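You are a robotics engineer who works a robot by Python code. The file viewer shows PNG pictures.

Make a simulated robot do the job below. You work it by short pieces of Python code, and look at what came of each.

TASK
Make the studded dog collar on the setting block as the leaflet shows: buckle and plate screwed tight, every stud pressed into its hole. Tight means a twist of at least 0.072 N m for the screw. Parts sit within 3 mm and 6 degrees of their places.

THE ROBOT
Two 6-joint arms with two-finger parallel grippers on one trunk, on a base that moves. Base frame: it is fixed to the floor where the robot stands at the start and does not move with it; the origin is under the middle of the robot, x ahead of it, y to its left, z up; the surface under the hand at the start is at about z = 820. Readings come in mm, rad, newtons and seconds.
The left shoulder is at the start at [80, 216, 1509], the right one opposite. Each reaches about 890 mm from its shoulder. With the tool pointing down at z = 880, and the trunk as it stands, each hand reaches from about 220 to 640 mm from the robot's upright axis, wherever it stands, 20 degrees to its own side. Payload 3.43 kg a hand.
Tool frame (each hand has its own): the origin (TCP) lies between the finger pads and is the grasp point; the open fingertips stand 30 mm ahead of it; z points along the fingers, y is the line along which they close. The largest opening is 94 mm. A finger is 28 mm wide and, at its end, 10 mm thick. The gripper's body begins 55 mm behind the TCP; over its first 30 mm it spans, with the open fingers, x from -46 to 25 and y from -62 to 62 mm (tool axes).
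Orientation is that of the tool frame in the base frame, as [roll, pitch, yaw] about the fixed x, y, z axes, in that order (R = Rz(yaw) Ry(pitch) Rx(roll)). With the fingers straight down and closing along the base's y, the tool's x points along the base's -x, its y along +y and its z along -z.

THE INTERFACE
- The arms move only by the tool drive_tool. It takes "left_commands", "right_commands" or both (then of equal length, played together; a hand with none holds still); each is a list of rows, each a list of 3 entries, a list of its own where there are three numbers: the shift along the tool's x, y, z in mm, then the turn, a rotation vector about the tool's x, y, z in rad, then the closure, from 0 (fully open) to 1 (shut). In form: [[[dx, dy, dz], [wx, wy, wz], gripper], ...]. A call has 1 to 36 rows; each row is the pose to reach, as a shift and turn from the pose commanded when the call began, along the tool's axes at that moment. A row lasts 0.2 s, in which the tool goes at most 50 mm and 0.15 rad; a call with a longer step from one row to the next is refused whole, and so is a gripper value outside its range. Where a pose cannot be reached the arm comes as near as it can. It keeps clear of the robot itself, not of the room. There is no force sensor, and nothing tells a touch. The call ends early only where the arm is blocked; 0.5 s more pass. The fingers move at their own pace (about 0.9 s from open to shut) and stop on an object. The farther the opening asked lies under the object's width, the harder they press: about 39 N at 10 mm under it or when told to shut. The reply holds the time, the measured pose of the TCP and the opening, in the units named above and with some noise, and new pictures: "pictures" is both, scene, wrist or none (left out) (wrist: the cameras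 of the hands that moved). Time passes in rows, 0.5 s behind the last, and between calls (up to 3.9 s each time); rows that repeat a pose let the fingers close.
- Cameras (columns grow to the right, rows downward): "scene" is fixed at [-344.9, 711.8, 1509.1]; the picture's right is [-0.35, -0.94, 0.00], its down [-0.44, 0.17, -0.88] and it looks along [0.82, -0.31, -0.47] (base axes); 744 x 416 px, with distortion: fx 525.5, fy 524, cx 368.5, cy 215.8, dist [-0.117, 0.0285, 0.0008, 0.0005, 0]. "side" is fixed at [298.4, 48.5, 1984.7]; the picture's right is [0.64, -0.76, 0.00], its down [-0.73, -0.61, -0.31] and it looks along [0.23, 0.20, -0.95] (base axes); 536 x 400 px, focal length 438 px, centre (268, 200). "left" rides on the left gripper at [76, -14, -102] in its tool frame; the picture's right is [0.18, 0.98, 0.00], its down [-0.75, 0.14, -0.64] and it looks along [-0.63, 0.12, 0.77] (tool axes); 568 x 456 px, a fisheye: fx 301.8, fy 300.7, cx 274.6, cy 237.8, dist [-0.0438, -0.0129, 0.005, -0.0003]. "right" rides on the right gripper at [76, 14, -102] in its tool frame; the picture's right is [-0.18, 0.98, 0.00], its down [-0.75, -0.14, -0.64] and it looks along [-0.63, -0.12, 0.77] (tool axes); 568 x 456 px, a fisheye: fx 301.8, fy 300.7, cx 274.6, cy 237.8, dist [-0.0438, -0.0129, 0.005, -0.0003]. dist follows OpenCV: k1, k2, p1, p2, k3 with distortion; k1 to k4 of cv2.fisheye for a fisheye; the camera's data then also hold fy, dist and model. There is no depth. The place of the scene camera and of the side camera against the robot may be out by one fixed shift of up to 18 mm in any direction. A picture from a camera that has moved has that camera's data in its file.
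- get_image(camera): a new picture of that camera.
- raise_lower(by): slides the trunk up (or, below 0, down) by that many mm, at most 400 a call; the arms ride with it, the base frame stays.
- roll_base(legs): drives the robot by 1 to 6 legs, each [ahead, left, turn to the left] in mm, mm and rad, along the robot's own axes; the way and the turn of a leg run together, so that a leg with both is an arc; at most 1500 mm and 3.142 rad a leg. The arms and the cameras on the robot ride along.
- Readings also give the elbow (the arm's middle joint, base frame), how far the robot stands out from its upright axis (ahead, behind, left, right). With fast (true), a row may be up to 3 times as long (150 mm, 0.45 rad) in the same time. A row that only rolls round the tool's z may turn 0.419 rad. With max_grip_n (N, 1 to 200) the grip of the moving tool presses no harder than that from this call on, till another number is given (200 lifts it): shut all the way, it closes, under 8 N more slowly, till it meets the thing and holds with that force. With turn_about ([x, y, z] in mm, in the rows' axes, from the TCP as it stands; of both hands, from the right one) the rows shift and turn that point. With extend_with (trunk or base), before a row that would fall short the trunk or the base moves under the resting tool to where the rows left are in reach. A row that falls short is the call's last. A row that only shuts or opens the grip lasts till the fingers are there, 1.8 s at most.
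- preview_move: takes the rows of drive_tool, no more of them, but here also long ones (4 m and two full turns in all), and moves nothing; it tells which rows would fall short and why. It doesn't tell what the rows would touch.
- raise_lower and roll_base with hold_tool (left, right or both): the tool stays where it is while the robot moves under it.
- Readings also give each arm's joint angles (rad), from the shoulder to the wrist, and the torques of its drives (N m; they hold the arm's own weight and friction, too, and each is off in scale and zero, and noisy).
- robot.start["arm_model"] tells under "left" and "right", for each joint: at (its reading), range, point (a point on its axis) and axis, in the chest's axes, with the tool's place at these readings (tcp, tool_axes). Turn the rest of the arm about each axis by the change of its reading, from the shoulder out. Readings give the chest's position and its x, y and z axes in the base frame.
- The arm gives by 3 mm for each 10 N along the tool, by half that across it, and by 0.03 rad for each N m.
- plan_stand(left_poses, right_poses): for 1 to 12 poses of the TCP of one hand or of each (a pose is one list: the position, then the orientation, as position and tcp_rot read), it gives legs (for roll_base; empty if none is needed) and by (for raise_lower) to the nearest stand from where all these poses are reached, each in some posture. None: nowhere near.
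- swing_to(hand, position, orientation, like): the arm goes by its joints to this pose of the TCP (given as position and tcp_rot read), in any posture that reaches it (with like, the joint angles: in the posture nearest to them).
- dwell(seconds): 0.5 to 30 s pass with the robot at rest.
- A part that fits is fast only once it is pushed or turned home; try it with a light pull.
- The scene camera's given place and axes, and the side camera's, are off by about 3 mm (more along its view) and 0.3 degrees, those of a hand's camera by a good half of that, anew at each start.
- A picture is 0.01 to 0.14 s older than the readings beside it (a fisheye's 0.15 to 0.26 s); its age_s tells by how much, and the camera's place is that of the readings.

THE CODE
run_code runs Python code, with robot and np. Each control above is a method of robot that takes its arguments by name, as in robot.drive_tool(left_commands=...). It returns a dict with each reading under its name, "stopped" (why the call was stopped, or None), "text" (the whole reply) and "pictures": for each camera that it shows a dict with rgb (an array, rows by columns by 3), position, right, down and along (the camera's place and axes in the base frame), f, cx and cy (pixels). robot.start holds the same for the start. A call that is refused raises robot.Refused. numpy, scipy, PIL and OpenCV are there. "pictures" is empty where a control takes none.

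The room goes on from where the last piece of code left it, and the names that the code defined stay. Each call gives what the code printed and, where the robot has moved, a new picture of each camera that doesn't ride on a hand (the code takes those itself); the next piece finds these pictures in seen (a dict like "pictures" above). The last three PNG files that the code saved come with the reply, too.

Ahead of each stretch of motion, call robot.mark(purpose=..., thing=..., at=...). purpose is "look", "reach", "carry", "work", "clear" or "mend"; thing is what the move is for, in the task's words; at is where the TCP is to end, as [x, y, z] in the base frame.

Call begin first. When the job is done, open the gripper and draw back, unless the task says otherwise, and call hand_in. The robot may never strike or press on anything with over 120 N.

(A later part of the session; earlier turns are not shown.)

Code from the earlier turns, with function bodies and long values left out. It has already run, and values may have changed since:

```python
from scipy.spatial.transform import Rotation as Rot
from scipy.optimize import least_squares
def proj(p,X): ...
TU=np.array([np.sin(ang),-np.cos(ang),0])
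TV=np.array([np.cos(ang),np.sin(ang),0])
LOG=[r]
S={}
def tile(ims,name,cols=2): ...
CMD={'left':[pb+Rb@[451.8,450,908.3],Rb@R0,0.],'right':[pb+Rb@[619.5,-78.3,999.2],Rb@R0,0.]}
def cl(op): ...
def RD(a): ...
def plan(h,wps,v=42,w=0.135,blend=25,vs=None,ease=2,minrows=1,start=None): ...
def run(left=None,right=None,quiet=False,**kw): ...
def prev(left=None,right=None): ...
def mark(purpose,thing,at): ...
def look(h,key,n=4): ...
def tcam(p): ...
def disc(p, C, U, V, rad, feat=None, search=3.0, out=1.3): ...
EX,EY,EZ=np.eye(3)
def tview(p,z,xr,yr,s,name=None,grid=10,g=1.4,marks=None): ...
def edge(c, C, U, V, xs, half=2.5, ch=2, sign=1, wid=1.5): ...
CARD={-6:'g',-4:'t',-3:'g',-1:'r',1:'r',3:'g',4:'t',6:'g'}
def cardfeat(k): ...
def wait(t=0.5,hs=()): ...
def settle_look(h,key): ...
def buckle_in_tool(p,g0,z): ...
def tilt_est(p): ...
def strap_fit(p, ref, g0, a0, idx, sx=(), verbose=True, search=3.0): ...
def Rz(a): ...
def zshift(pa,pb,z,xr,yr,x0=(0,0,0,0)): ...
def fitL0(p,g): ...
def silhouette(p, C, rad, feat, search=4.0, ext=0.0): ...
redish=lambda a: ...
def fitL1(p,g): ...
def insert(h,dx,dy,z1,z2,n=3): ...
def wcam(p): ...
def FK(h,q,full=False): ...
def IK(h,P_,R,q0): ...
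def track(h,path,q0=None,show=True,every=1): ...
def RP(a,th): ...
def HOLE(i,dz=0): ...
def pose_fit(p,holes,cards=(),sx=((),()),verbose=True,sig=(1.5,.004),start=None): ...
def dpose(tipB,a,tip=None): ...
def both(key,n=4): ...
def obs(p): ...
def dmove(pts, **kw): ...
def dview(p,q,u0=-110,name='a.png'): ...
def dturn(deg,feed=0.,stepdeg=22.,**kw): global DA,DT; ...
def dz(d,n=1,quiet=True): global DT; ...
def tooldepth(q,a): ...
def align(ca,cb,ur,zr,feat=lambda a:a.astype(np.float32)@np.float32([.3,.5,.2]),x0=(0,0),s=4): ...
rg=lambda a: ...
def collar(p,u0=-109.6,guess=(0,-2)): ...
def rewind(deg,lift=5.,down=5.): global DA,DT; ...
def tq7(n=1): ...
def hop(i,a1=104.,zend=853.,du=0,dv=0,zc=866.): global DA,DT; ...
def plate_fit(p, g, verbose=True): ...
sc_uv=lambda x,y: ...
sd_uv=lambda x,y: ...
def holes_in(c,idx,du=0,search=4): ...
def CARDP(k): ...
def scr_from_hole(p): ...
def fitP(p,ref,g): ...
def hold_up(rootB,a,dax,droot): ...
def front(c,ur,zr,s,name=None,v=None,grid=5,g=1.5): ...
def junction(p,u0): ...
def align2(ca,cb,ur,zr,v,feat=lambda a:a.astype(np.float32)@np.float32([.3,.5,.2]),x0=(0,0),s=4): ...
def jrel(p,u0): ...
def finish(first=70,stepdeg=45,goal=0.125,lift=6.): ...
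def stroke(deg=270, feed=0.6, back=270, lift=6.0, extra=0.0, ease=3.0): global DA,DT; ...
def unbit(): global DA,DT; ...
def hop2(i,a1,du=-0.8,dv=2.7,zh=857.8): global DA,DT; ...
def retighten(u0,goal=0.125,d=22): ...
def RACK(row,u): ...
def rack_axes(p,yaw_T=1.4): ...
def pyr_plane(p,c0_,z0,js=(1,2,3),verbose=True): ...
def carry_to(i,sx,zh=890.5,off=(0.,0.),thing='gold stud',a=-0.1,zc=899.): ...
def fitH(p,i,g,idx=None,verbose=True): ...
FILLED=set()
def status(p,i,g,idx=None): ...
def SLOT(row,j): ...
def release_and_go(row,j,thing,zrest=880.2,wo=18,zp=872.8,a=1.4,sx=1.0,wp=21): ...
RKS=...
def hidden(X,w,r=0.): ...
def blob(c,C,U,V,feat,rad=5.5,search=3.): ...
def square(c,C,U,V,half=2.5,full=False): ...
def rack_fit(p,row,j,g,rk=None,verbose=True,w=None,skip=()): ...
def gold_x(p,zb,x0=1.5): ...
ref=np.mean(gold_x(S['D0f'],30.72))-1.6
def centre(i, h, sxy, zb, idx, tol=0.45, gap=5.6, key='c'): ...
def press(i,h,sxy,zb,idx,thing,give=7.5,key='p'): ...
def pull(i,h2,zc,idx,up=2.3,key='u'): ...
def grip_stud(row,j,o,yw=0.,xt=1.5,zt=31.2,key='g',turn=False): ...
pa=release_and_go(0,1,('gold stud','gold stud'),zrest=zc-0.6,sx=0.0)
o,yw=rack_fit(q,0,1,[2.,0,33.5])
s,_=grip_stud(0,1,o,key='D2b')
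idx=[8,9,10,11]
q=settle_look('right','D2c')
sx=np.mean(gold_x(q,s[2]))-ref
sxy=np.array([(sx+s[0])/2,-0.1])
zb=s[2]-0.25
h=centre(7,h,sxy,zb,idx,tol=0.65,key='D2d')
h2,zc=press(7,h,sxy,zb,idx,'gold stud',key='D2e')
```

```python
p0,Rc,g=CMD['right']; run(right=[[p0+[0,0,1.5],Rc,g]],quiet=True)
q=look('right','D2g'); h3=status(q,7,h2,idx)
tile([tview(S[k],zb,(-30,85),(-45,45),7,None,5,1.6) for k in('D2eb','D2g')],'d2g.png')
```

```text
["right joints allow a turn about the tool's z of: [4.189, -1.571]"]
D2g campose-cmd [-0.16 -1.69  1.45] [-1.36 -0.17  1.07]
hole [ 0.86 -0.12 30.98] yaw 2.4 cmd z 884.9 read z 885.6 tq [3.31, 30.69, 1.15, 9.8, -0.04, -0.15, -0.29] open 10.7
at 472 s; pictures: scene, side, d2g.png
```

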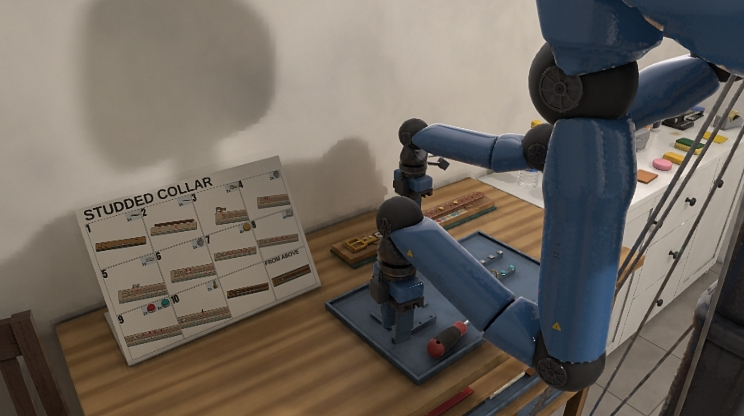

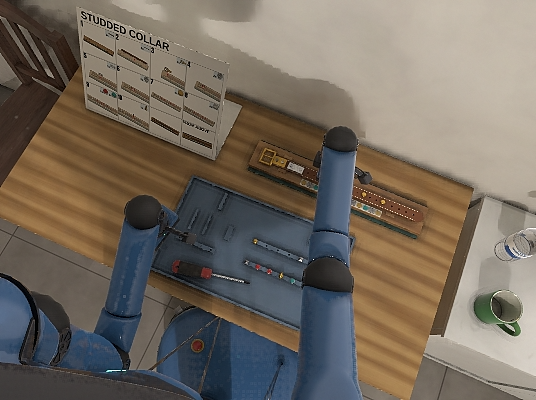

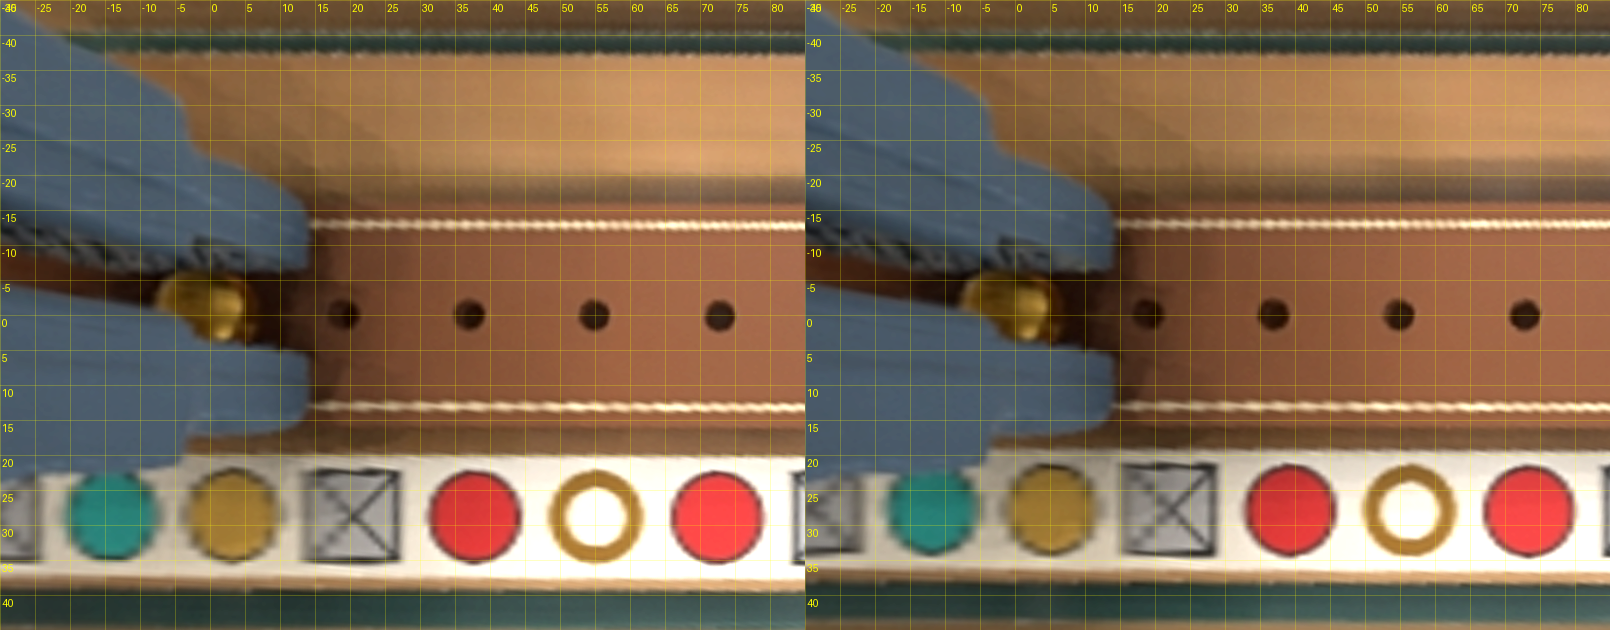

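```python
FILLED.add(7)
p0,Rc,g=CMD['right']; run(right=[[np.r_[p0[:2],z],Rc,g] for z in(882.8,880.6)],quiet=True)
q=look('right','D2h'); h3=status(q,7,h2,idx)
def card_rel(p,h,i,ks):
    c=tcam(p); out=[]
    for k in ks:
        C0_=h+[18*(k+10-i)+0.6,28.5,3.7]; C=disc(c,C0_,EX,EY,7,cardfeat(CARD[k]),search=3,out=1.5)
        out.append((C-C0_)[:2].round(2).tolist() if C is not None else None)
    return out
for k in('D2eb','D2g','D2h'): print(k,card_rel(S[k],h3,7,[-3,-1,1]))
```

```text
["right joints allow a turn about the tool's z of: [4.189, -1.571]"]
D2h campose-cmd [-1.55 -1.29  1.36] [ 0.63  0.62 -0.34]
hole [ 0.87 -0.14 31.12] yaw 2.7 cmd z 880.6 read z 880.7 tq [1.31, 28.07, 0.69, 9.33, 0.3, -0.07, -0.27] open 10.6
D2eb [[-0.39, 0.45], [-0.82, 0.78], [-1.18, 0.93]]
D2g [[1.65, -0.46], [0.71, -0.2], [-0.15, -0.05]]
D2h [[0.47, -0.42], [-0.34, -0.17], [-1.03, -0.02]]
at 473 s; pictures: scene, side
```

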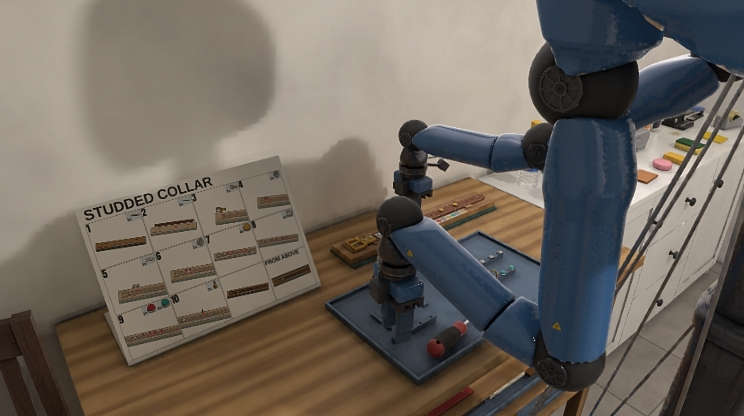

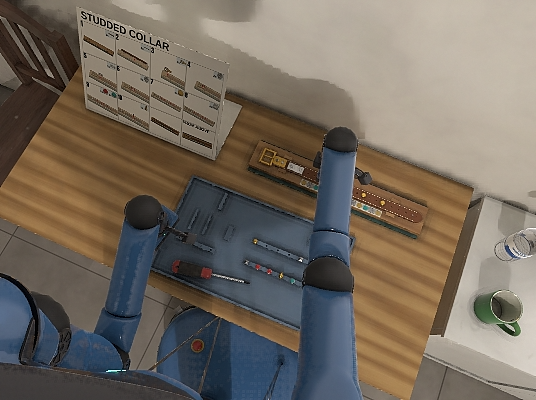

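```python
def card_depth(p,h,i,ks):
    c=tcam(p); n=tilt_est(p); U=np.array([1,0.004,0.]); U-=n*(U@n); V=np.cross(n,U); ob=[]
    for k in ks:
        C0_=h+18*(k+10-i)*U+28.5*V+3.7*n; C=disc(c,C0_,U,V,7,cardfeat(CARD[k]),search=3,out=1.5)
        if C is not None: ob.append((k,proj(c,C)))
    f=lambda x:np.ravel([proj(c,x[:3]+18*(k+10-i)*(U+x[3]*V)+28.5*V)-uv for k,uv in ob])
    s=least_squares(f,np.r_[h,0]); return s.x[:3].round(2),round(s.x[3]*1000,1),round(np.abs(s.fun).max(),2)
for k in('D2c','D2ea','D2eb','D2f','D2g','D2h'):
    hh,_=fitH(S[k],7,[0.9,-0.1,31.3 if k!='D2c' else 36.8],idx,verbose=False); cd=card_depth(S[k],hh,7,[-4,-3,-1,1]); print(k,hh.round(2),cd,'rel',(cd[0]-hh).round(2))
for k in('D1eb','D1f'):
    hh,_=fitH(S[k],13,[1.6,-0.1,31.3],[14,15,17],verbose=False); cd=card_depth(S[k],hh,13,[3,4,6]); print(k,hh.round(2),cd,'rel',(cd[0]-hh).round(2))
tile([tview(S[k],31.2,(-10,90),(-42,42),8,None,5,1.6) for k in('D2eb','D2h')],'d2h.png')
```

```text
D2c [ 0.48 -0.16 36.81] (array([-0.03,  0.31, 41.8 ]), np.float64(6.5), np.float64(0.4)) rel [-0.51  0.47  4.99]
D2ea [ 1.11 -0.4  31.3 ] (array([ 0.56,  0.07, 36.23]), np.float64(6.6), np.float64(0.42)) rel [-0.55  0.47  4.93]
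D2eb [ 0.86 -0.16 31.3 ] (array([ 0.33,  0.33, 36.59]), np.float64(6.4), np.float64(0.41)) rel [-0.53  0.49  5.29]
D2f [ 0.87 -0.14 31.35] (array([ 1.25, -0.31, 36.38]), np.float64(6.8), np.float64(0.47)) rel [ 0.38 -0.17  5.03]
D2g [ 0.86 -0.12 30.98] (array([ 1.34, -0.51, 38.36]), np.float64(7.4), np.float64(0.59)) rel [ 0.48 -0.39  7.38]
D2h [ 0.87 -0.14 31.12] (array([ 0.46, -0.52, 37.77]), np.float64(6.7), np.float64(0.55)) rel [-0.41 -0.38  6.65]
D1eb [ 1.6  -0.07 31.29] (array([ 0.97,  0.69, 35.95]), np.float64(3.4), np.float64(0.08)) rel [-0.63  0.76  4.66]
D1f [ 1.59 -0.1  31.27] (array([ 0.97,  0.63, 36.28]), np.float64(3.3), np.float64(0.11)) rel [-0.62  0.73  5.01]
at 473 s; pictures: d2h.png
```

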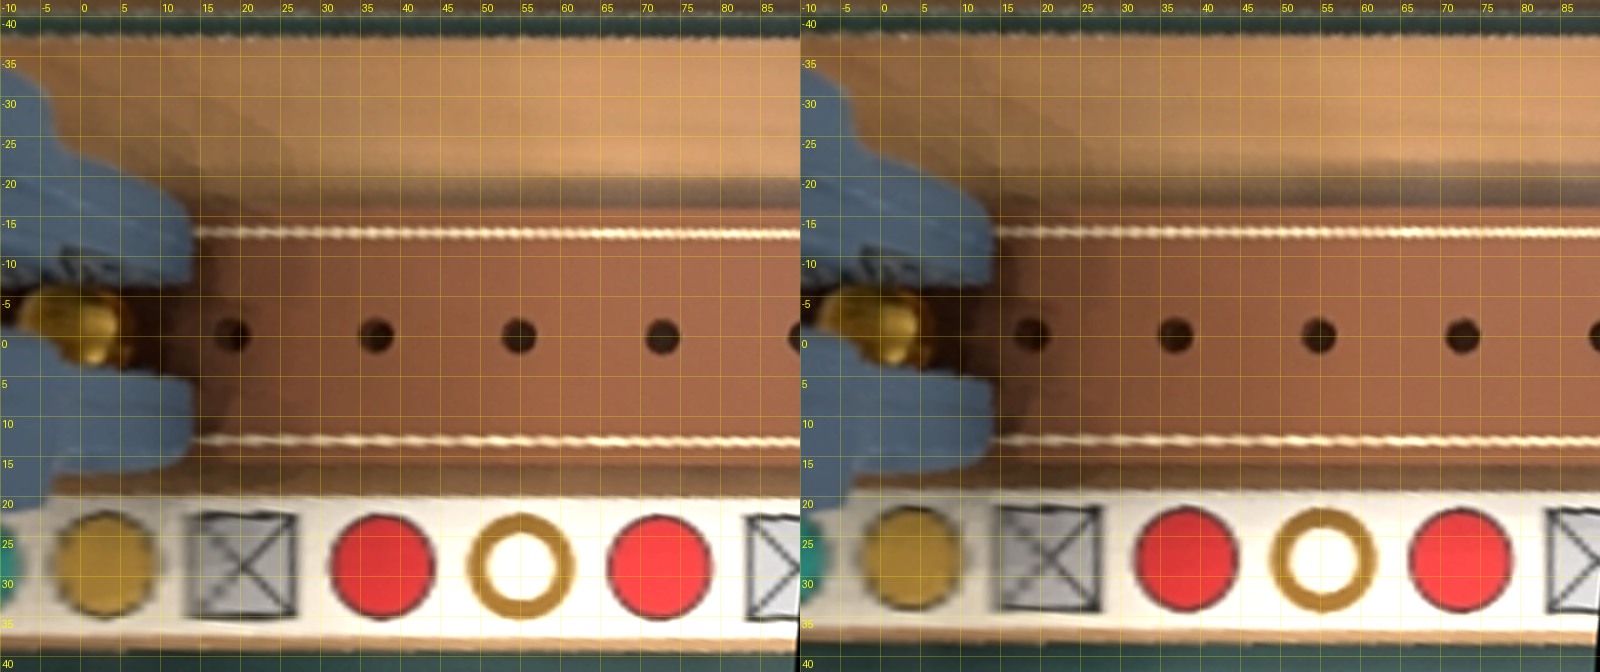

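```python
mark('mend','strap',CMD['right'][0]+0.9*TV)
p0,Rc,g=CMD['right']; run(right=[[p0+Rc@[0,-0.5,0],Rc,g],[p0+Rc@[0,-1.0,0],Rc,g]],quiet=True)
q=settle_look('right','D2i'); hh=status(q,7,h2,idx); cd=card_depth(q,hh,7,[-4,-3,-1,1]); print(cd,'rel',(cd[0]-hh).round(2))
```

```text
["right joints allow a turn about the tool's z of: [4.189, -1.571]"]
D2i campose-cmd [-1.01 -1.24  1.16] [-2.33  2.52  0.86]
hole [ 0.87 -0.14 31.39] yaw 3.4 cmd z 880.6 read z 881.4 tq [2.87, 28.89, 1.02, 10.03, -0.04, 0.41, -0.31] open 10.6
(array([ 0.88,  0.27, 36.42]), np.float64(6.3), np.float64(0.37)) rel [0.01 0.41 5.03]
at 474 s; pictures: scene, side
```

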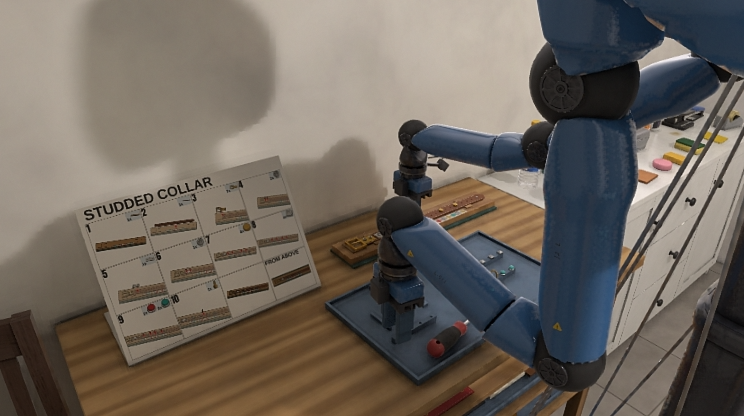

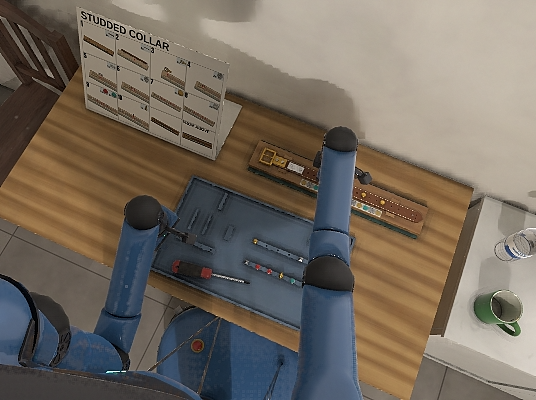

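```python
def release_and_go(row,j,thing,zrest=880.6,wo=18,zp=872.6,a=1.4,sx=0.0,wp=21,zup=21):
    p0,Rc,g=CMD['right']; P1=np.r_[p0[:2],zrest]
    mark('clear',thing[0],P1+[0,0,20])
    rows=[[P1,Rc,cl(wo)]]
    if abs(p0[2]-zrest)>.3: rows=[[(p0+P1)/2,Rc,g],[P1,Rc,g]]+rows
    run(right=rows,quiet=True)
    pa=look('right','rel')
    s=SLOT(row,j)-sx*TU
    mark('reach',thing[1],s+[0,0,31])
    pl=plan('right',[(P1+[0,0,zup],None,cl(wo)),(s+[0,0,59],RD(a),cl(wp)),(np.r_[s[:2],zp],RD(a),cl(wp))],blend=[7,9],vs=[13,42,12])
    rr=prev(right=pl); assert 'every row' in rr['text']
    run(right=pl); return pa
pa=release_and_go(0,0,('gold stud','gold stud')); S['D2rel']=pa
hh,_=fitH(pa,7,[0.9,-0.1,31.3],idx,verbose=False); cd=card_depth(pa,hh,7,[-4,-3,-1,1]); print('after release rel',(cd[0]-hh).round(2))
q=settle_look('right','D3a'); o,yw=rack_fit(q,0,0,[2.,0,33.5])
s,_=grip_stud(0,0,o,key='D3b')
carry_to(4,s[0],zh=887.7,off=(0.2,1.0))
idx=[5,6,8]
q=settle_look('right','D3c'); h=status(q,4,[s[0],-0.1,37.5],idx)
sx=np.mean(gold_x(q,s[2]))-ref; print('stud x',sx)
cd=card_depth(q,h,4,[-6,-4,-3]); print('rel',(cd[0]-h).round(2),cd)
tview(q,h[2],(-50,85),(-20,40),12,'d3c.png',5,1.8)
```

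```text
["right joints allow a turn about the tool's z of: [4.189, -1.571]"]
rel campose-cmd [-1.14 -1.    0.66] [-2.39  2.49  0.91]
preview 12 rows: every row is in reach
right t 477.5 cmd [-79.37 526.05 872.6 ] err [-0.19  0.11  0.3 ] mrad [-1.52 -3.04 -2.11] open 20.5 q [-0.656, 0.215, 0.0, 1.634, 0.002, -1.852, -0.937] tq [3.31, 18.71, 1.38, 10.15, -0.04, -0.09, -0.25] chest 1373.2 
["right joints allow a turn about the tool's z of: [3.84, -1.92]"]
after release rel [0.04 0.23 5.04]
D3a campose-cmd [-1.38 -0.52  2.04] [-2.91 -1.67 -2.6 ]
rackfit [ 1.91 -0.43 32.65] yaw -2.3 tilt [1.5 1. ] [((0, 1), [0.1, 0.2]), ((0, 2), [0.0, -0.3]), ((1, 1), [-0.3, 0.3]), ((1, 2), [-0.2, -0.2])]
["right joints allow a turn about the tool's z of: [3.84, -1.92]"]
D3b campose-cmd [-1.81 -0.52  3.16] [-3.28  0.67 -0.84]
rackfit [ 2.03 -0.14 31.43] yaw -2.9 tilt [1.1 1. ] [((0, 1), [0.0, 0.2]), ((0, 2), [0.0, -0.3]), ((1, 1), [-0.4, 0.2]), ((1, 2), [-0.1, -0.2])]
opening 10.3
preview 11 rows: every row is in reach
right t 482.0 cmd [-24.03 757.4  887.7 ] err [-1.49 -0.33 -0.7 ] mrad [-1.6  -2.99 -2.93] open 10.3 q [-0.347, 0.843, 0.0, 0.632, -0.003, -1.478, -1.222] tq [2.83, 30.78, 1.23, 10.12, -0.12, -0.19, -0.24] chest 1373.2 
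["right joints allow a turn about the tool's z of: [4.189, -1.745]"]
D3c campose-cmd [-0.37 -1.15  1.44] [-1.97 -3.02 -1.87]
hole [ 2.32 -0.75 37.58] yaw 1.8 cmd z 887.7 read z 887.0 tq [3.25, 30.66, 1.13, 10.08, -0.04, -0.11, -0.22] open 10.3
stud x 2.4195437377495432
rel [0.08 0.56 4.88] (array([ 2.4 , -0.19, 42.46]), np.float64(0.9), np.float64(0.04))
at 483 s; pictures: scene, side, d3c.png
```

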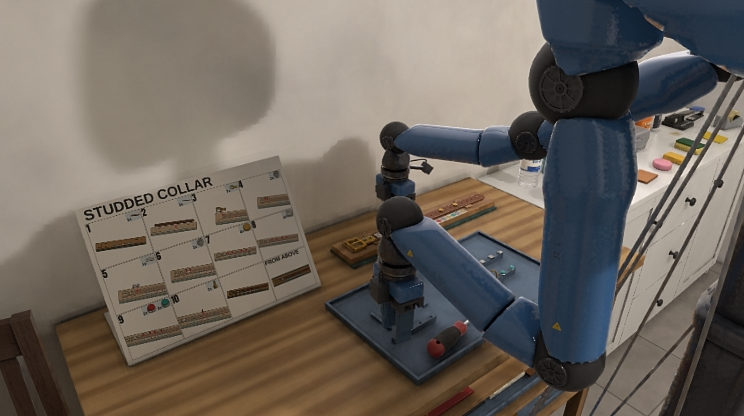

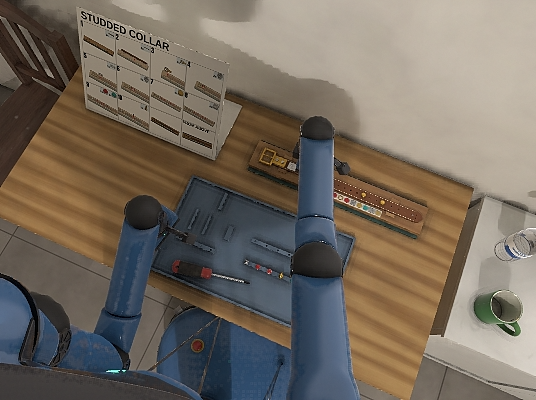

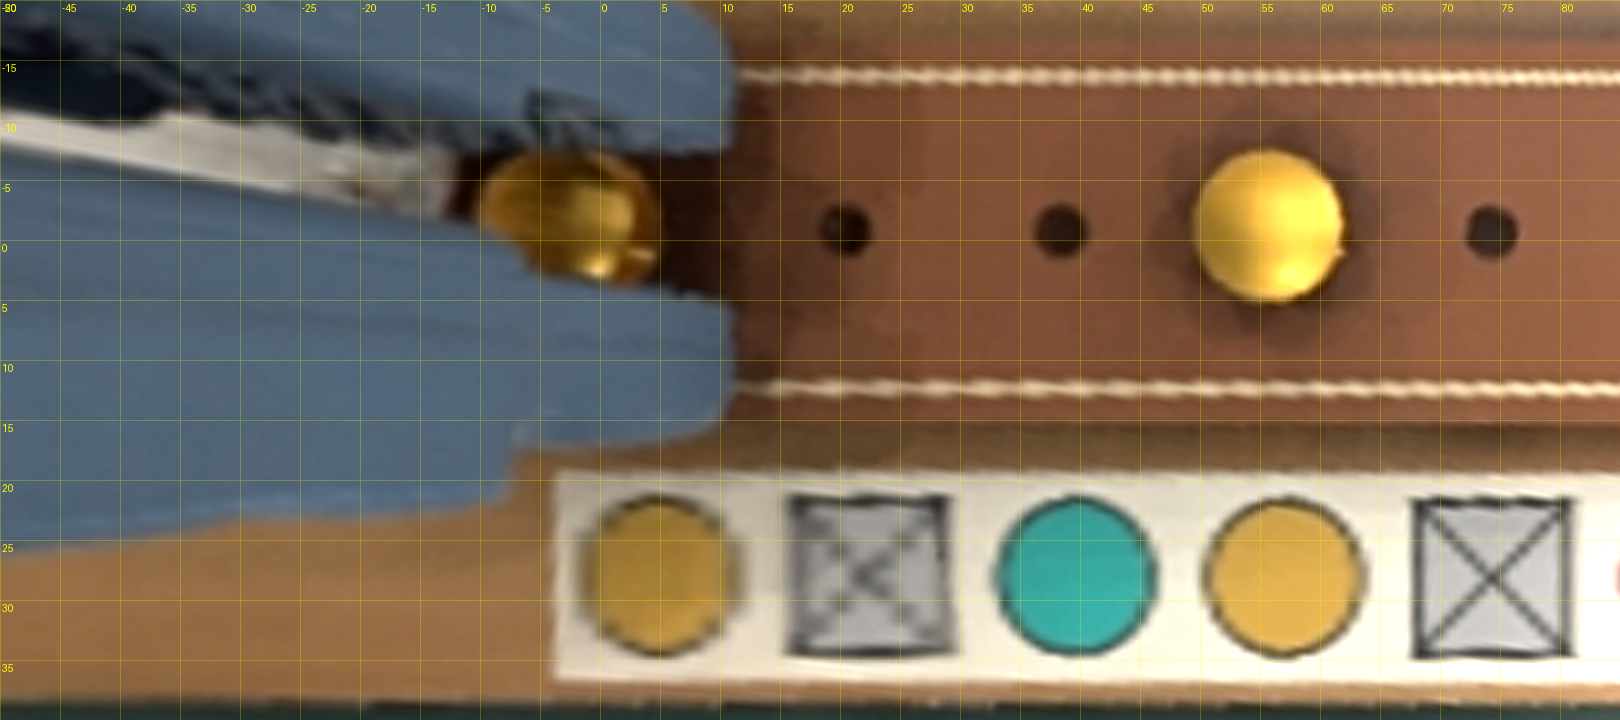

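```python
sxy=np.array([(sx+s[0])/2,-0.1]); zb=s[2]-0.2
p0,Rc,g=CMD['right']; d=0.8*(h[:2]-sxy); dz_=h[2]-32.5
mark('work','gold stud',p0-[0,0,dz_])
run(right=[[p0+Rc@[d[0],d[1],z],Rc,g] for z in(0.6,dz_*.4,dz_*.7,dz_)],quiet=True)
q=settle_look('right','D3d'); h=status(q,4,[sxy[0],-0.1,32.5],idx)
assert h[2]<33.6
p0,Rc,g=CMD['right']
run(right=[[p0,Rc,cl(16)]],quiet=True)
run(right=[[p0+Rc@[2.3,0,0],Rc,cl(16)],[p0+Rc@[4.6,0,0],Rc,cl(16)]],quiet=True)
q=settle_look('right','D3e'); h=status(q,4,[-2.3,-0.1,32.5],idx)
tile([tview(S['D3e'],h[2]-4,(-30,30),(-14,14),16,None,5,2.0),tview(S['D2rel'],27.3,(-30,30),(-14,14),16,None,5,2.0)],'d3e.png',1)
```

```text
["right joints allow a turn about the tool's z of: [4.189, -1.745]"]
D3d campose-cmd [-0.08 -1.4   0.69] [-2.03 -4.76 -0.76]
hole [ 2.14 -0.22 32.63] yaw 2.2 cmd z 882.6 read z 883.5 tq [2.78, 31.62, 0.87, 10.2, -0.11, -0.1, -0.27] open 10.3
["right joints allow a turn about the tool's z of: [4.189, -1.745]"]
["right joints allow a turn about the tool's z of: [4.189, -1.745]"]
D3e campose-cmd [-1.82 -1.87  1.  ] [-3.37 -3.05 -0.02]
hole [-1.75 -0.16 32.54] yaw 1.8 cmd z 882.6 read z 883.1 tq [3.38, 32.0, 1.19, 9.26, -0.12, -0.12, -0.25] open 16.4
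at 486 s; pictures: scene, side, d3e.png
```

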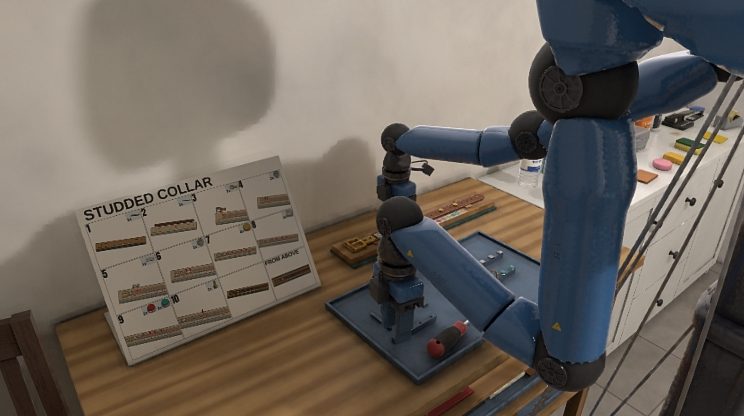

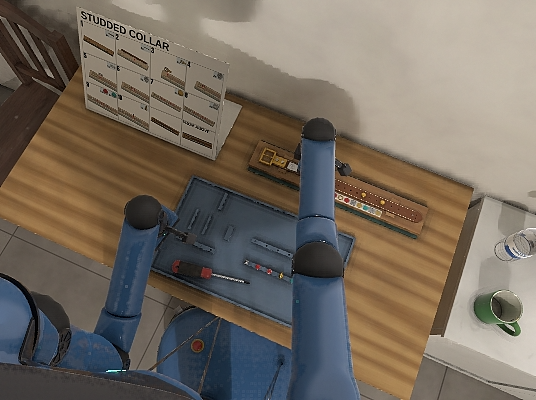

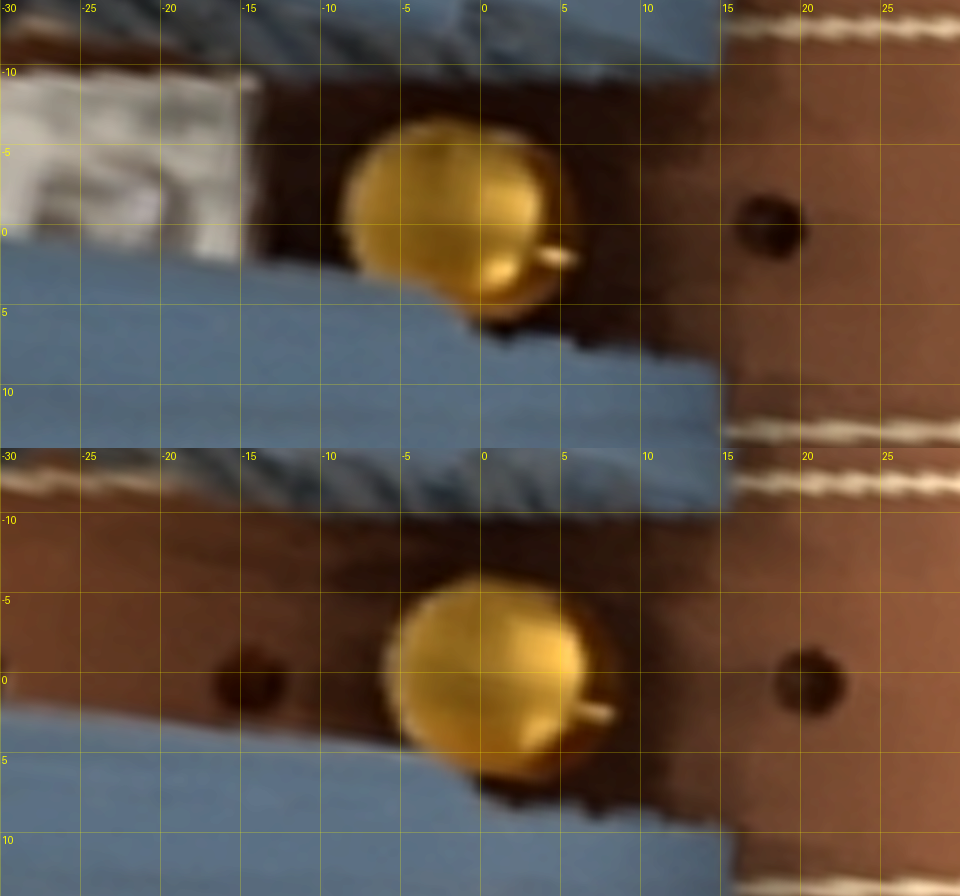

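```python
p0,Rc,g=CMD['right']; P1=p0+Rc@[0.3,0,0.6]
run(right=[[P1,Rc,g],[P1,Rc,1.0]],quiet=True)
q=look('right','D3f'); h=status(q,4,[-2.,-0.1,32.],idx)
run(right=[[P1+Rc@[0,0,z],Rc,1.0] for z in(2.5,5.5,8.)],quiet=True)
q=look('right','D3g'); h2=status(q,4,[-2.,-0.1,31.5],idx)
cd=card_depth(q,h2,4,[-6,-4,-3]); print('rel',(cd[0]-h2).round(2))
print(gold_x(S['D3f'],h2[2],h2[0]),gold_x(q,h2[2],h2[0]),'stud x if flush',np.mean(gold_x(q,h2[2],h2[0]))-ref)
for k,zz,x_ in(('D0k',30.33,1.61),('D1eb',31.29,1.6),('D2eb',31.3,0.86)): print(k,np.mean(gold_x(S[k],zz,x_))-ref-x_)
tile([tview(S[k],h2[2]-4,(-20,16),(-10,10),22,None,2,2.2) for k in('D3f','D3g')],'d3g.png')
```

```text
["right joints allow a turn about the tool's z of: [4.189, -1.745]"]
D3f campose-cmd [-0.63  0.46  0.88] [-3.15 -5.91 -2.14]
hole [-3.24  0.25 31.07] yaw 0.6 cmd z 882.0 read z 880.3 tq [3.36, 30.78, 1.04, 9.75, -0.13, -0.06, -0.22] open 10.5
["right joints allow a turn about the tool's z of: [4.189, -1.745]"]
D3g campose-cmd [ 0.26 -0.5   8.01] [ 0.04 -4.8   1.1 ]
hole [-3.56 -0.1  31.04] yaw 1.0 cmd z 874.0 read z 880.2 tq [2.48, 22.23, 1.43, 4.74, 0.44, 1.03, -0.35] open 10.5
rel [-0.02  0.58  5.5 ]
(np.float64(-9.901131096877538), np.float64(4.803180197636902)) (np.float64(-9.882569236156876), np.float64(4.806279511880346)) stud x if flush -3.2569036757769814
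D0k 0.07560082523743517
D1eb -0.008603080863000212
D2eb 0.1408616832452706
at 488 s; pictures: scene, side, d3g.png
```

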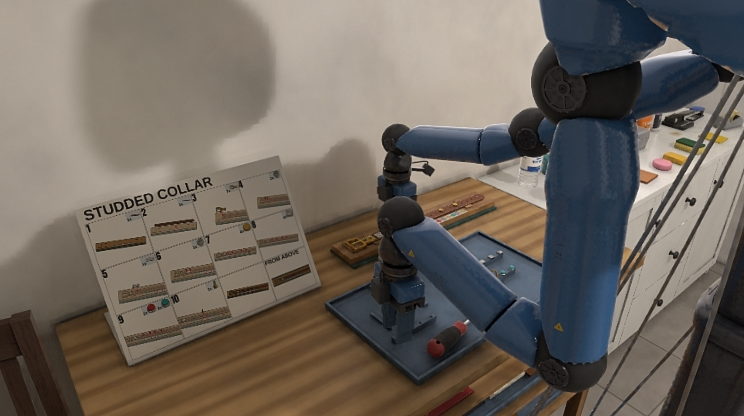

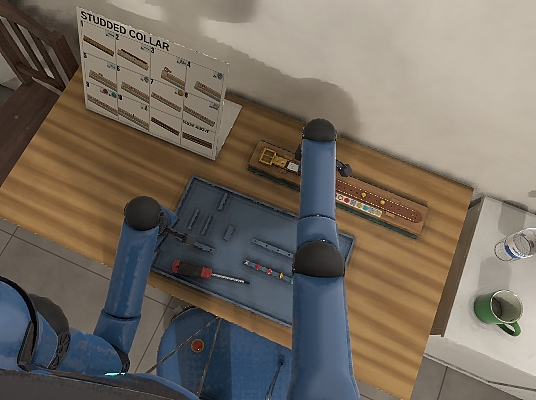

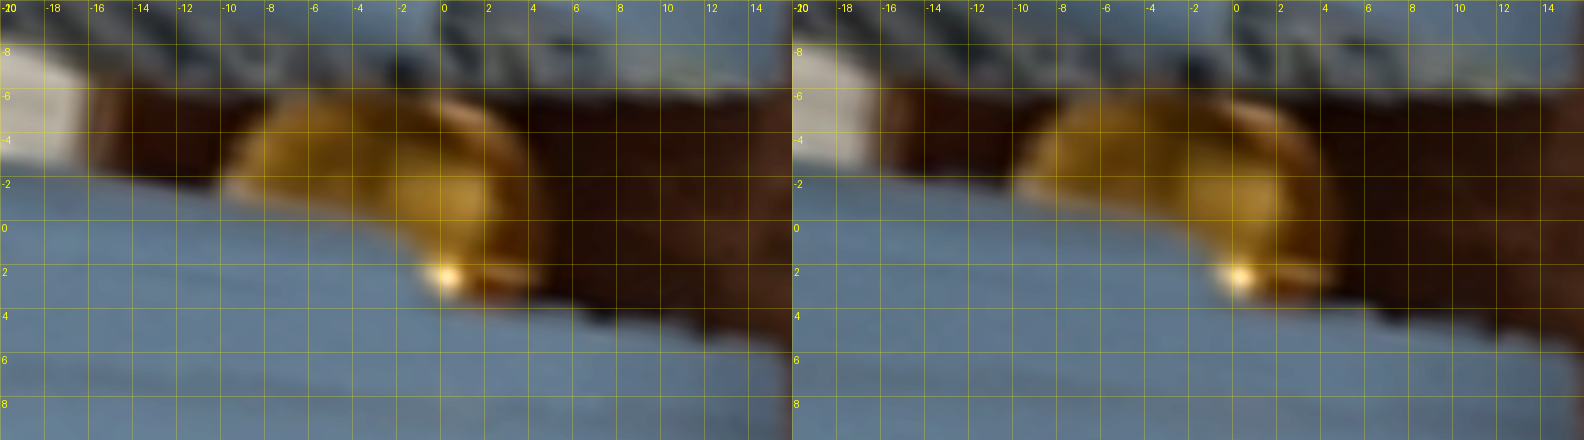

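```python
FILLED.add(4)
pa=release_and_go(1,0,('gold stud','pyramid stud'),zrest=881.6,sx=-3.5); S['D3rel']=pa
hh,_=fitH(pa,4,[-3.5,-0.1,31.3],idx,verbose=False); cd=card_depth(pa,hh,4,[-6,-4,-3]); print('after release',hh.round(2),'rel',(cd[0]-hh).round(2))
q=settle_look('right','Y0a'); o,yw=rack_fit(q,1,0,[-2.,0,33.])
U,V,n=rack_axes(q); print('own square',square(tcam(q),o-4*n,U,V))
tile([tview(pa,hh[2]-4,(-30,30),(-12,12),14,None,5,2.0),tview(q,o[2],(-30,85),(-70,15),10,None,10,1.8)],'y0a.png',1)
```

```text
["right joints allow a turn about the tool's z of: [4.189, -1.745]"]
rel campose-cmd [-0.25 -2.5  -0.2 ] [0.47 1.21 0.15]
preview 13 rows: every row is in reach
right t 492.0 cmd [-74.37 465.05 872.6 ] err [-0.64 -3.42  0.8 ] mrad [-2.67  2.93  4.9 ] open 21.4 q [-0.744, 0.075, 0.0, 1.812, 0.005, -1.887, -0.855] tq [3.05, 16.37, 0.51, 9.98, -0.08, -0.25, -0.29] chest 1373.4 
["right joints allow a turn about the tool's z of: [3.84, -2.094]"]
after release [-2.83 -0.79 31.28] rel [0.12 0.93 6.1 ]
Y0a campose-cmd [-1.3  -0.37  1.13] [-2.38  3.35  2.98]
rackfit [-1.84 -2.54 33.8 ] yaw 3.0 tilt [ 3.3 -2.4] [((0, 0), [0.1, 0.1]), ((0, 1), [-0.0, 0.0]), ((0, 2), [0.1, -0.1]), ((0, 3), [-0.0, -0.1]), ((1, 1), [-1.2, 0.1]), ((1, 2), [-0.9, 0.0])]
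own square None
at 493 s; pictures: scene, side, y0a.png
```

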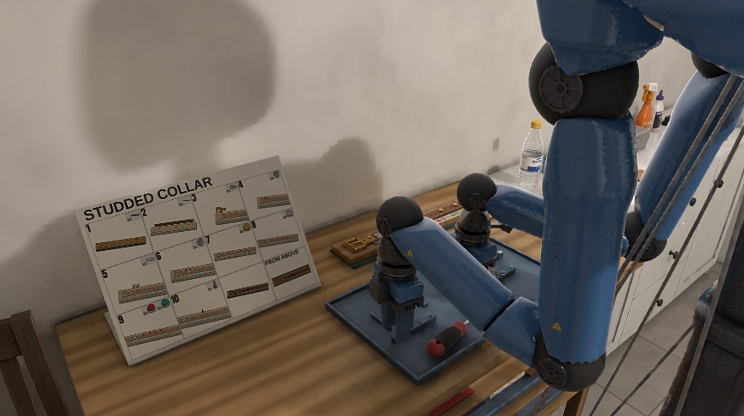

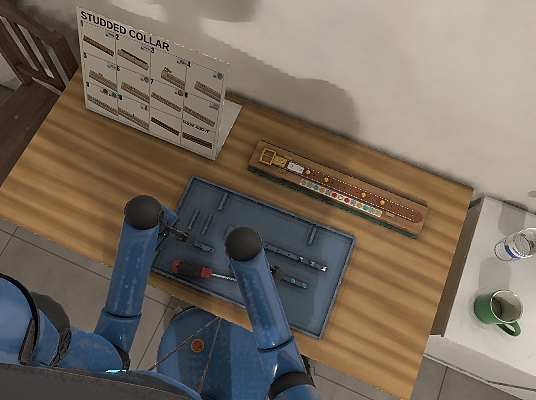

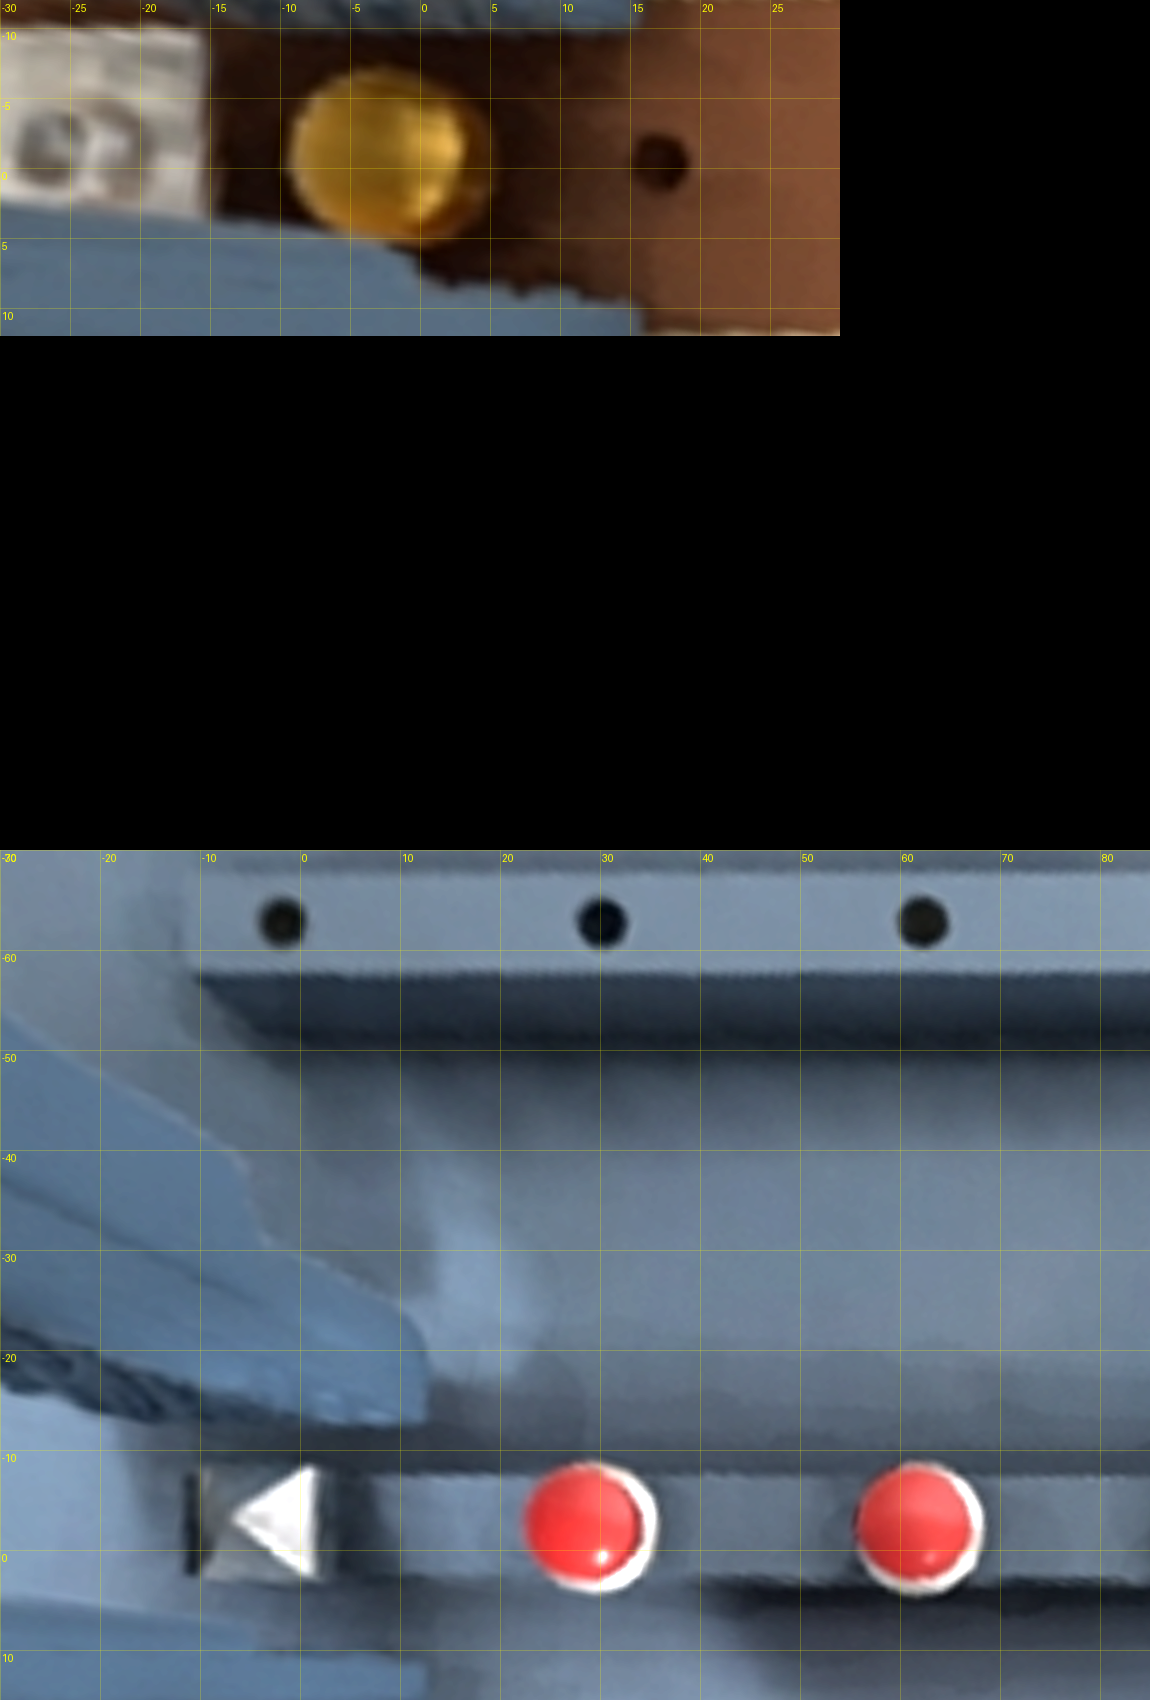

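```python
def pyr_x(p,zb,x0):
    c=tcam(p); C=np.array([x0,-0.1,zb-4]); e=edge(c,C+[5.5,0,0],EY,EX,[-3.,-1.,1.],half=2.,ch=0,sign=-1,wid=.8); return x0+e[:,1].mean()
print('open-hand x',pyr_x(q,o[2],o[0]))
s,_=grip_stud(1,0,o,yw,xt=-2.5,key='Y0b',turn=True)
print('x by edge',pyr_x(S['Y0b'],s[2],s[0]))
carry_to(5,s[0],zh=887.7,off=(0.2,1.2),thing='pyramid stud')
idx=[6,8,9]
q=settle_look('right','Y0c'); h=status(q,5,[s[0],-0.1,37.5],idx)
sx=pyr_x(q,s[2],s[0]); print('stud x',sx)
cd=card_depth(q,h,5,[-4,-3,-1]); print('rel',(cd[0]-h).round(2),cd)
tile([tview(q,h[2],(-50,85),(-25,40),11,None,5,1.8),tview(q,s[2]-4,(-20,16),(-10,10),22,None,2,2.)],'y0c.png',1)
```

```text
open-hand x -2.00706152428478
["right joints allow a turn about the tool's z of: [3.84, -2.094]"]
Y0b campose-cmd [-0.81 -0.52  2.44] [-4.1   5.11 -0.31]
rackfit [-2.93  0.64 31.66] yaw -5.5 tilt [ 3.2 -3. ] [((0, 0), [0.1, 0.1]), ((0, 1), [0.0, 0.1]), ((0, 2), [0.0, -0.1]), ((0, 3), [0.0, -0.1]), ((1, 1), [-1.1, 0.2]), ((1, 2), [-0.9, 0.0])]
opening 10.0
x by edge -3.668577325665899
preview 12 rows: every row is in reach
right t 496.5 cmd [ -1.07 757.6  887.7 ] err [-0.09  0.3  -0.1 ] mrad [-2.6  -6.    2.06] open 10.0 q [-0.312, 0.794, 0.0, 0.724, -0.003, -1.524, -1.262] tq [2.45, 30.28, 1.07, 9.91, -0.12, -0.18, -0.22] chest 1373.4 
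["right joints allow a turn about the tool's z of: [4.189, -1.745]"]
Y0c campose-cmd [-1.15 -0.8  -0.54] [-2.99 -5.22  4.24]
hole [-3.36 -1.28 37.16] yaw 6.6 cmd z 887.7 read z 887.1 tq [3.1, 31.57, 1.19, 9.63, -0.02, -0.08, -0.32] open 10.0
stud x -3.4804659171943424
rel [0.22 0.73 4.95] (array([-3.14, -0.55, 42.11]), np.float64(3.9), np.float64(0.04))
at 497 s; pictures: scene, side, y0c.png
```

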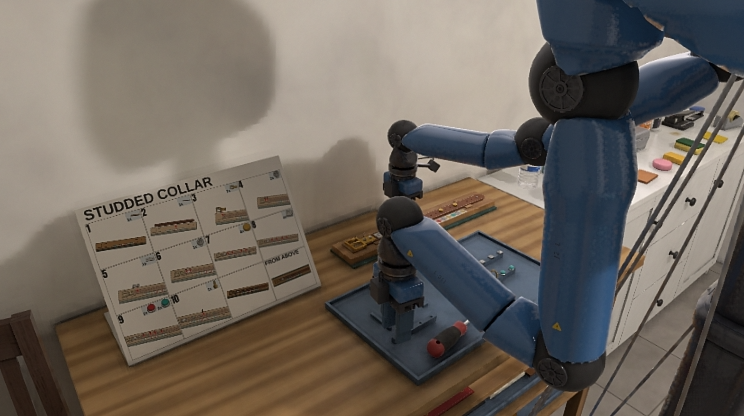

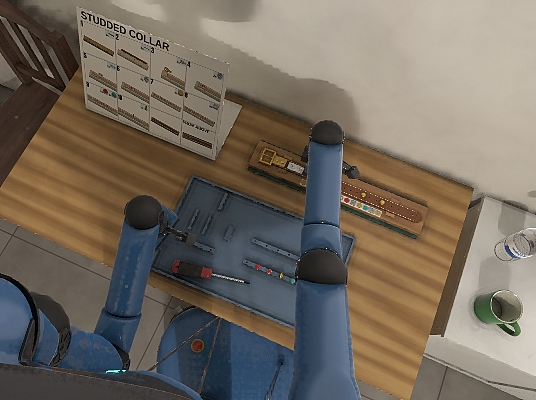

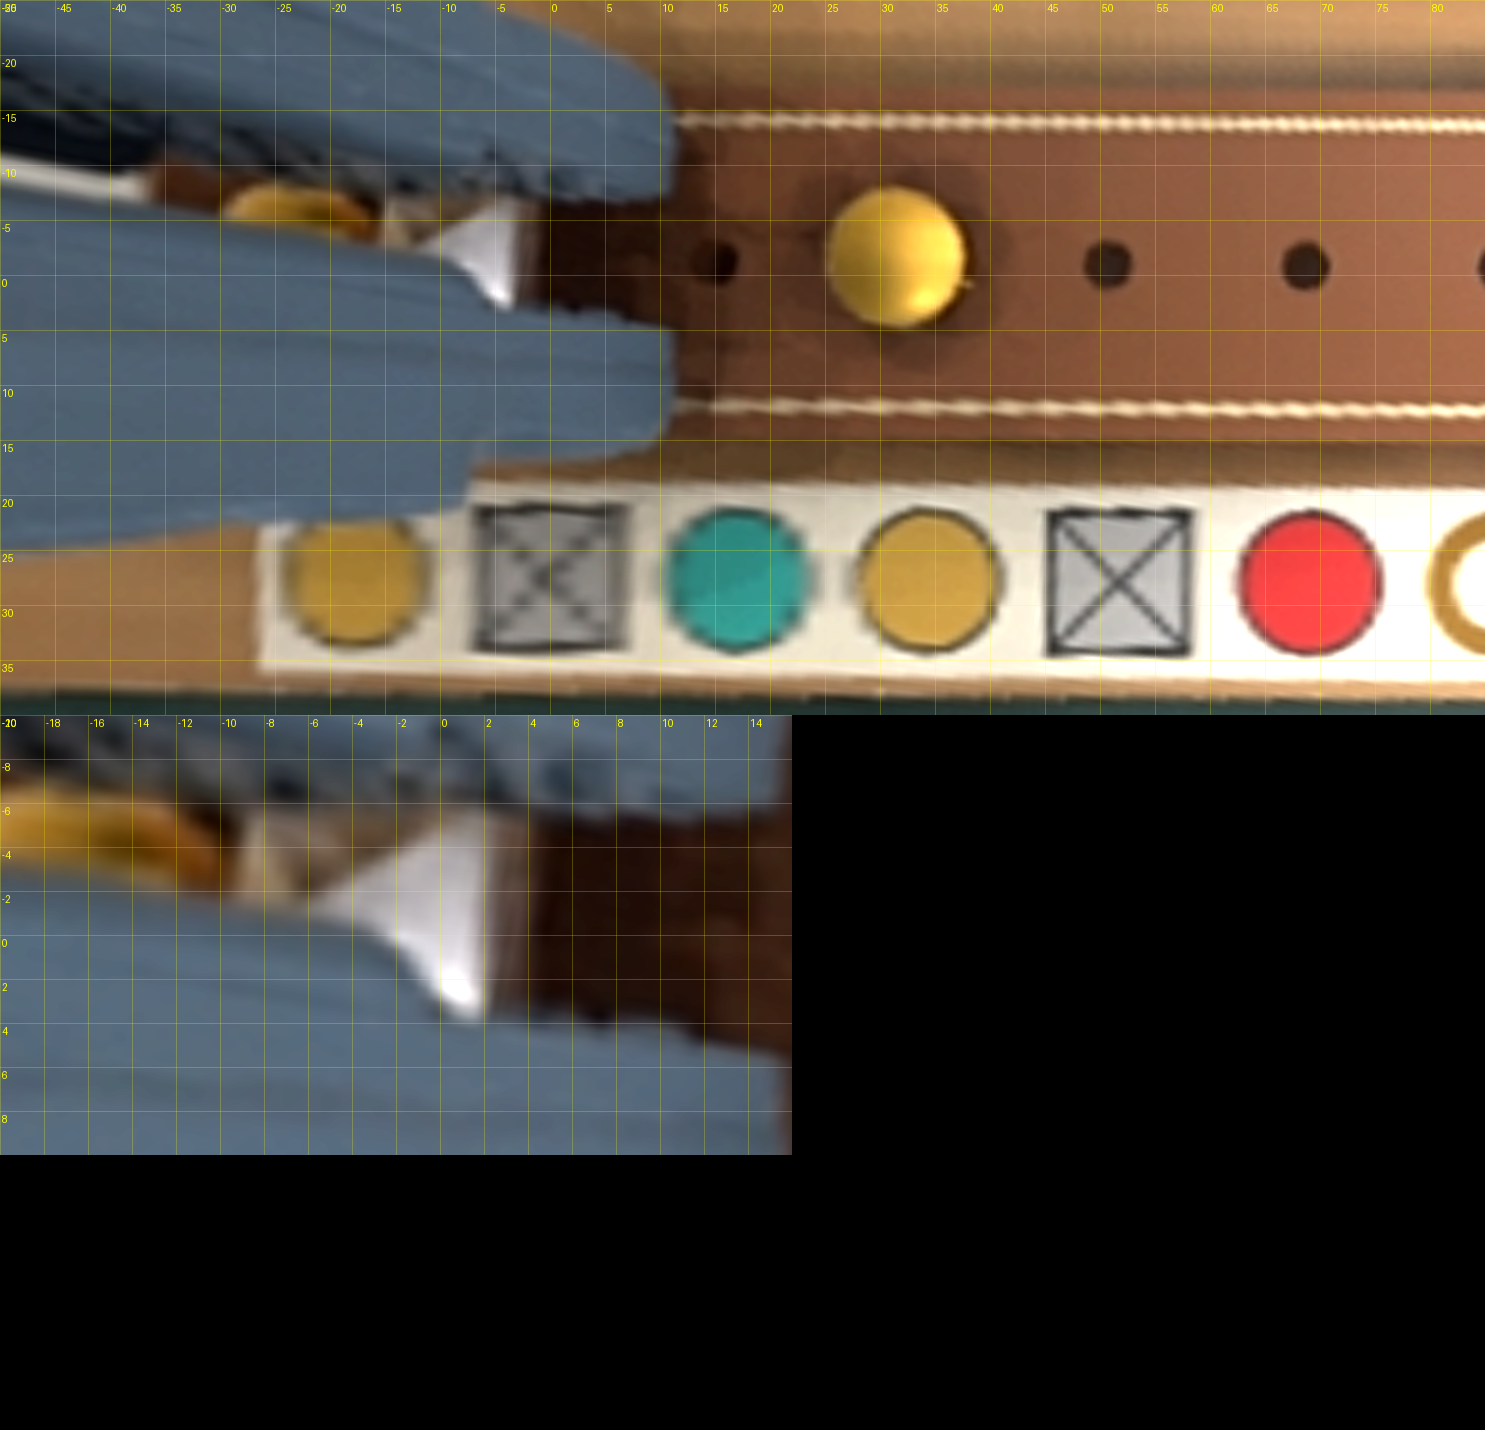

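```python
def pyr_edge(p,zb,x0,y0=-0.1):
    c=tcam(p); C=np.array([x0,y0,zb-4]); ys=np.arange(-3.5,2.1,1.); e=edge(c,C+[5.5,0,0],EY,EX,ys,half=2.,ch=0,sign=-1,wid=.5)
    a,b=np.polyfit(ys,e[:,1],1); return round(x0+b,2),round(-a*1000)
print(pyr_edge(S['Y0a'],o[2],o[0],o[1]),pyr_edge(S['Y0b'],s[2],s[0]),pyr_edge(S['Y0c'],s[2],s[0]))
tile([tview(S['Y0a'],o[2]-4,(-14,10),(-11,7),22,None,2,1.5),tview(S['Y0b'],s[2]-4,(-14,10),(-9,9),22,None,2,1.5),tview(S['Y0c'],s[2]-4,(-14,10),(-9,9),22,None,2,1.5)],'y0d.png',3)
```

```text
(np.float64(-2.01), 1) (np.float64(-3.71), 45) (np.float64(-3.54), 53)
at 497 s; pictures: y0d.png
```

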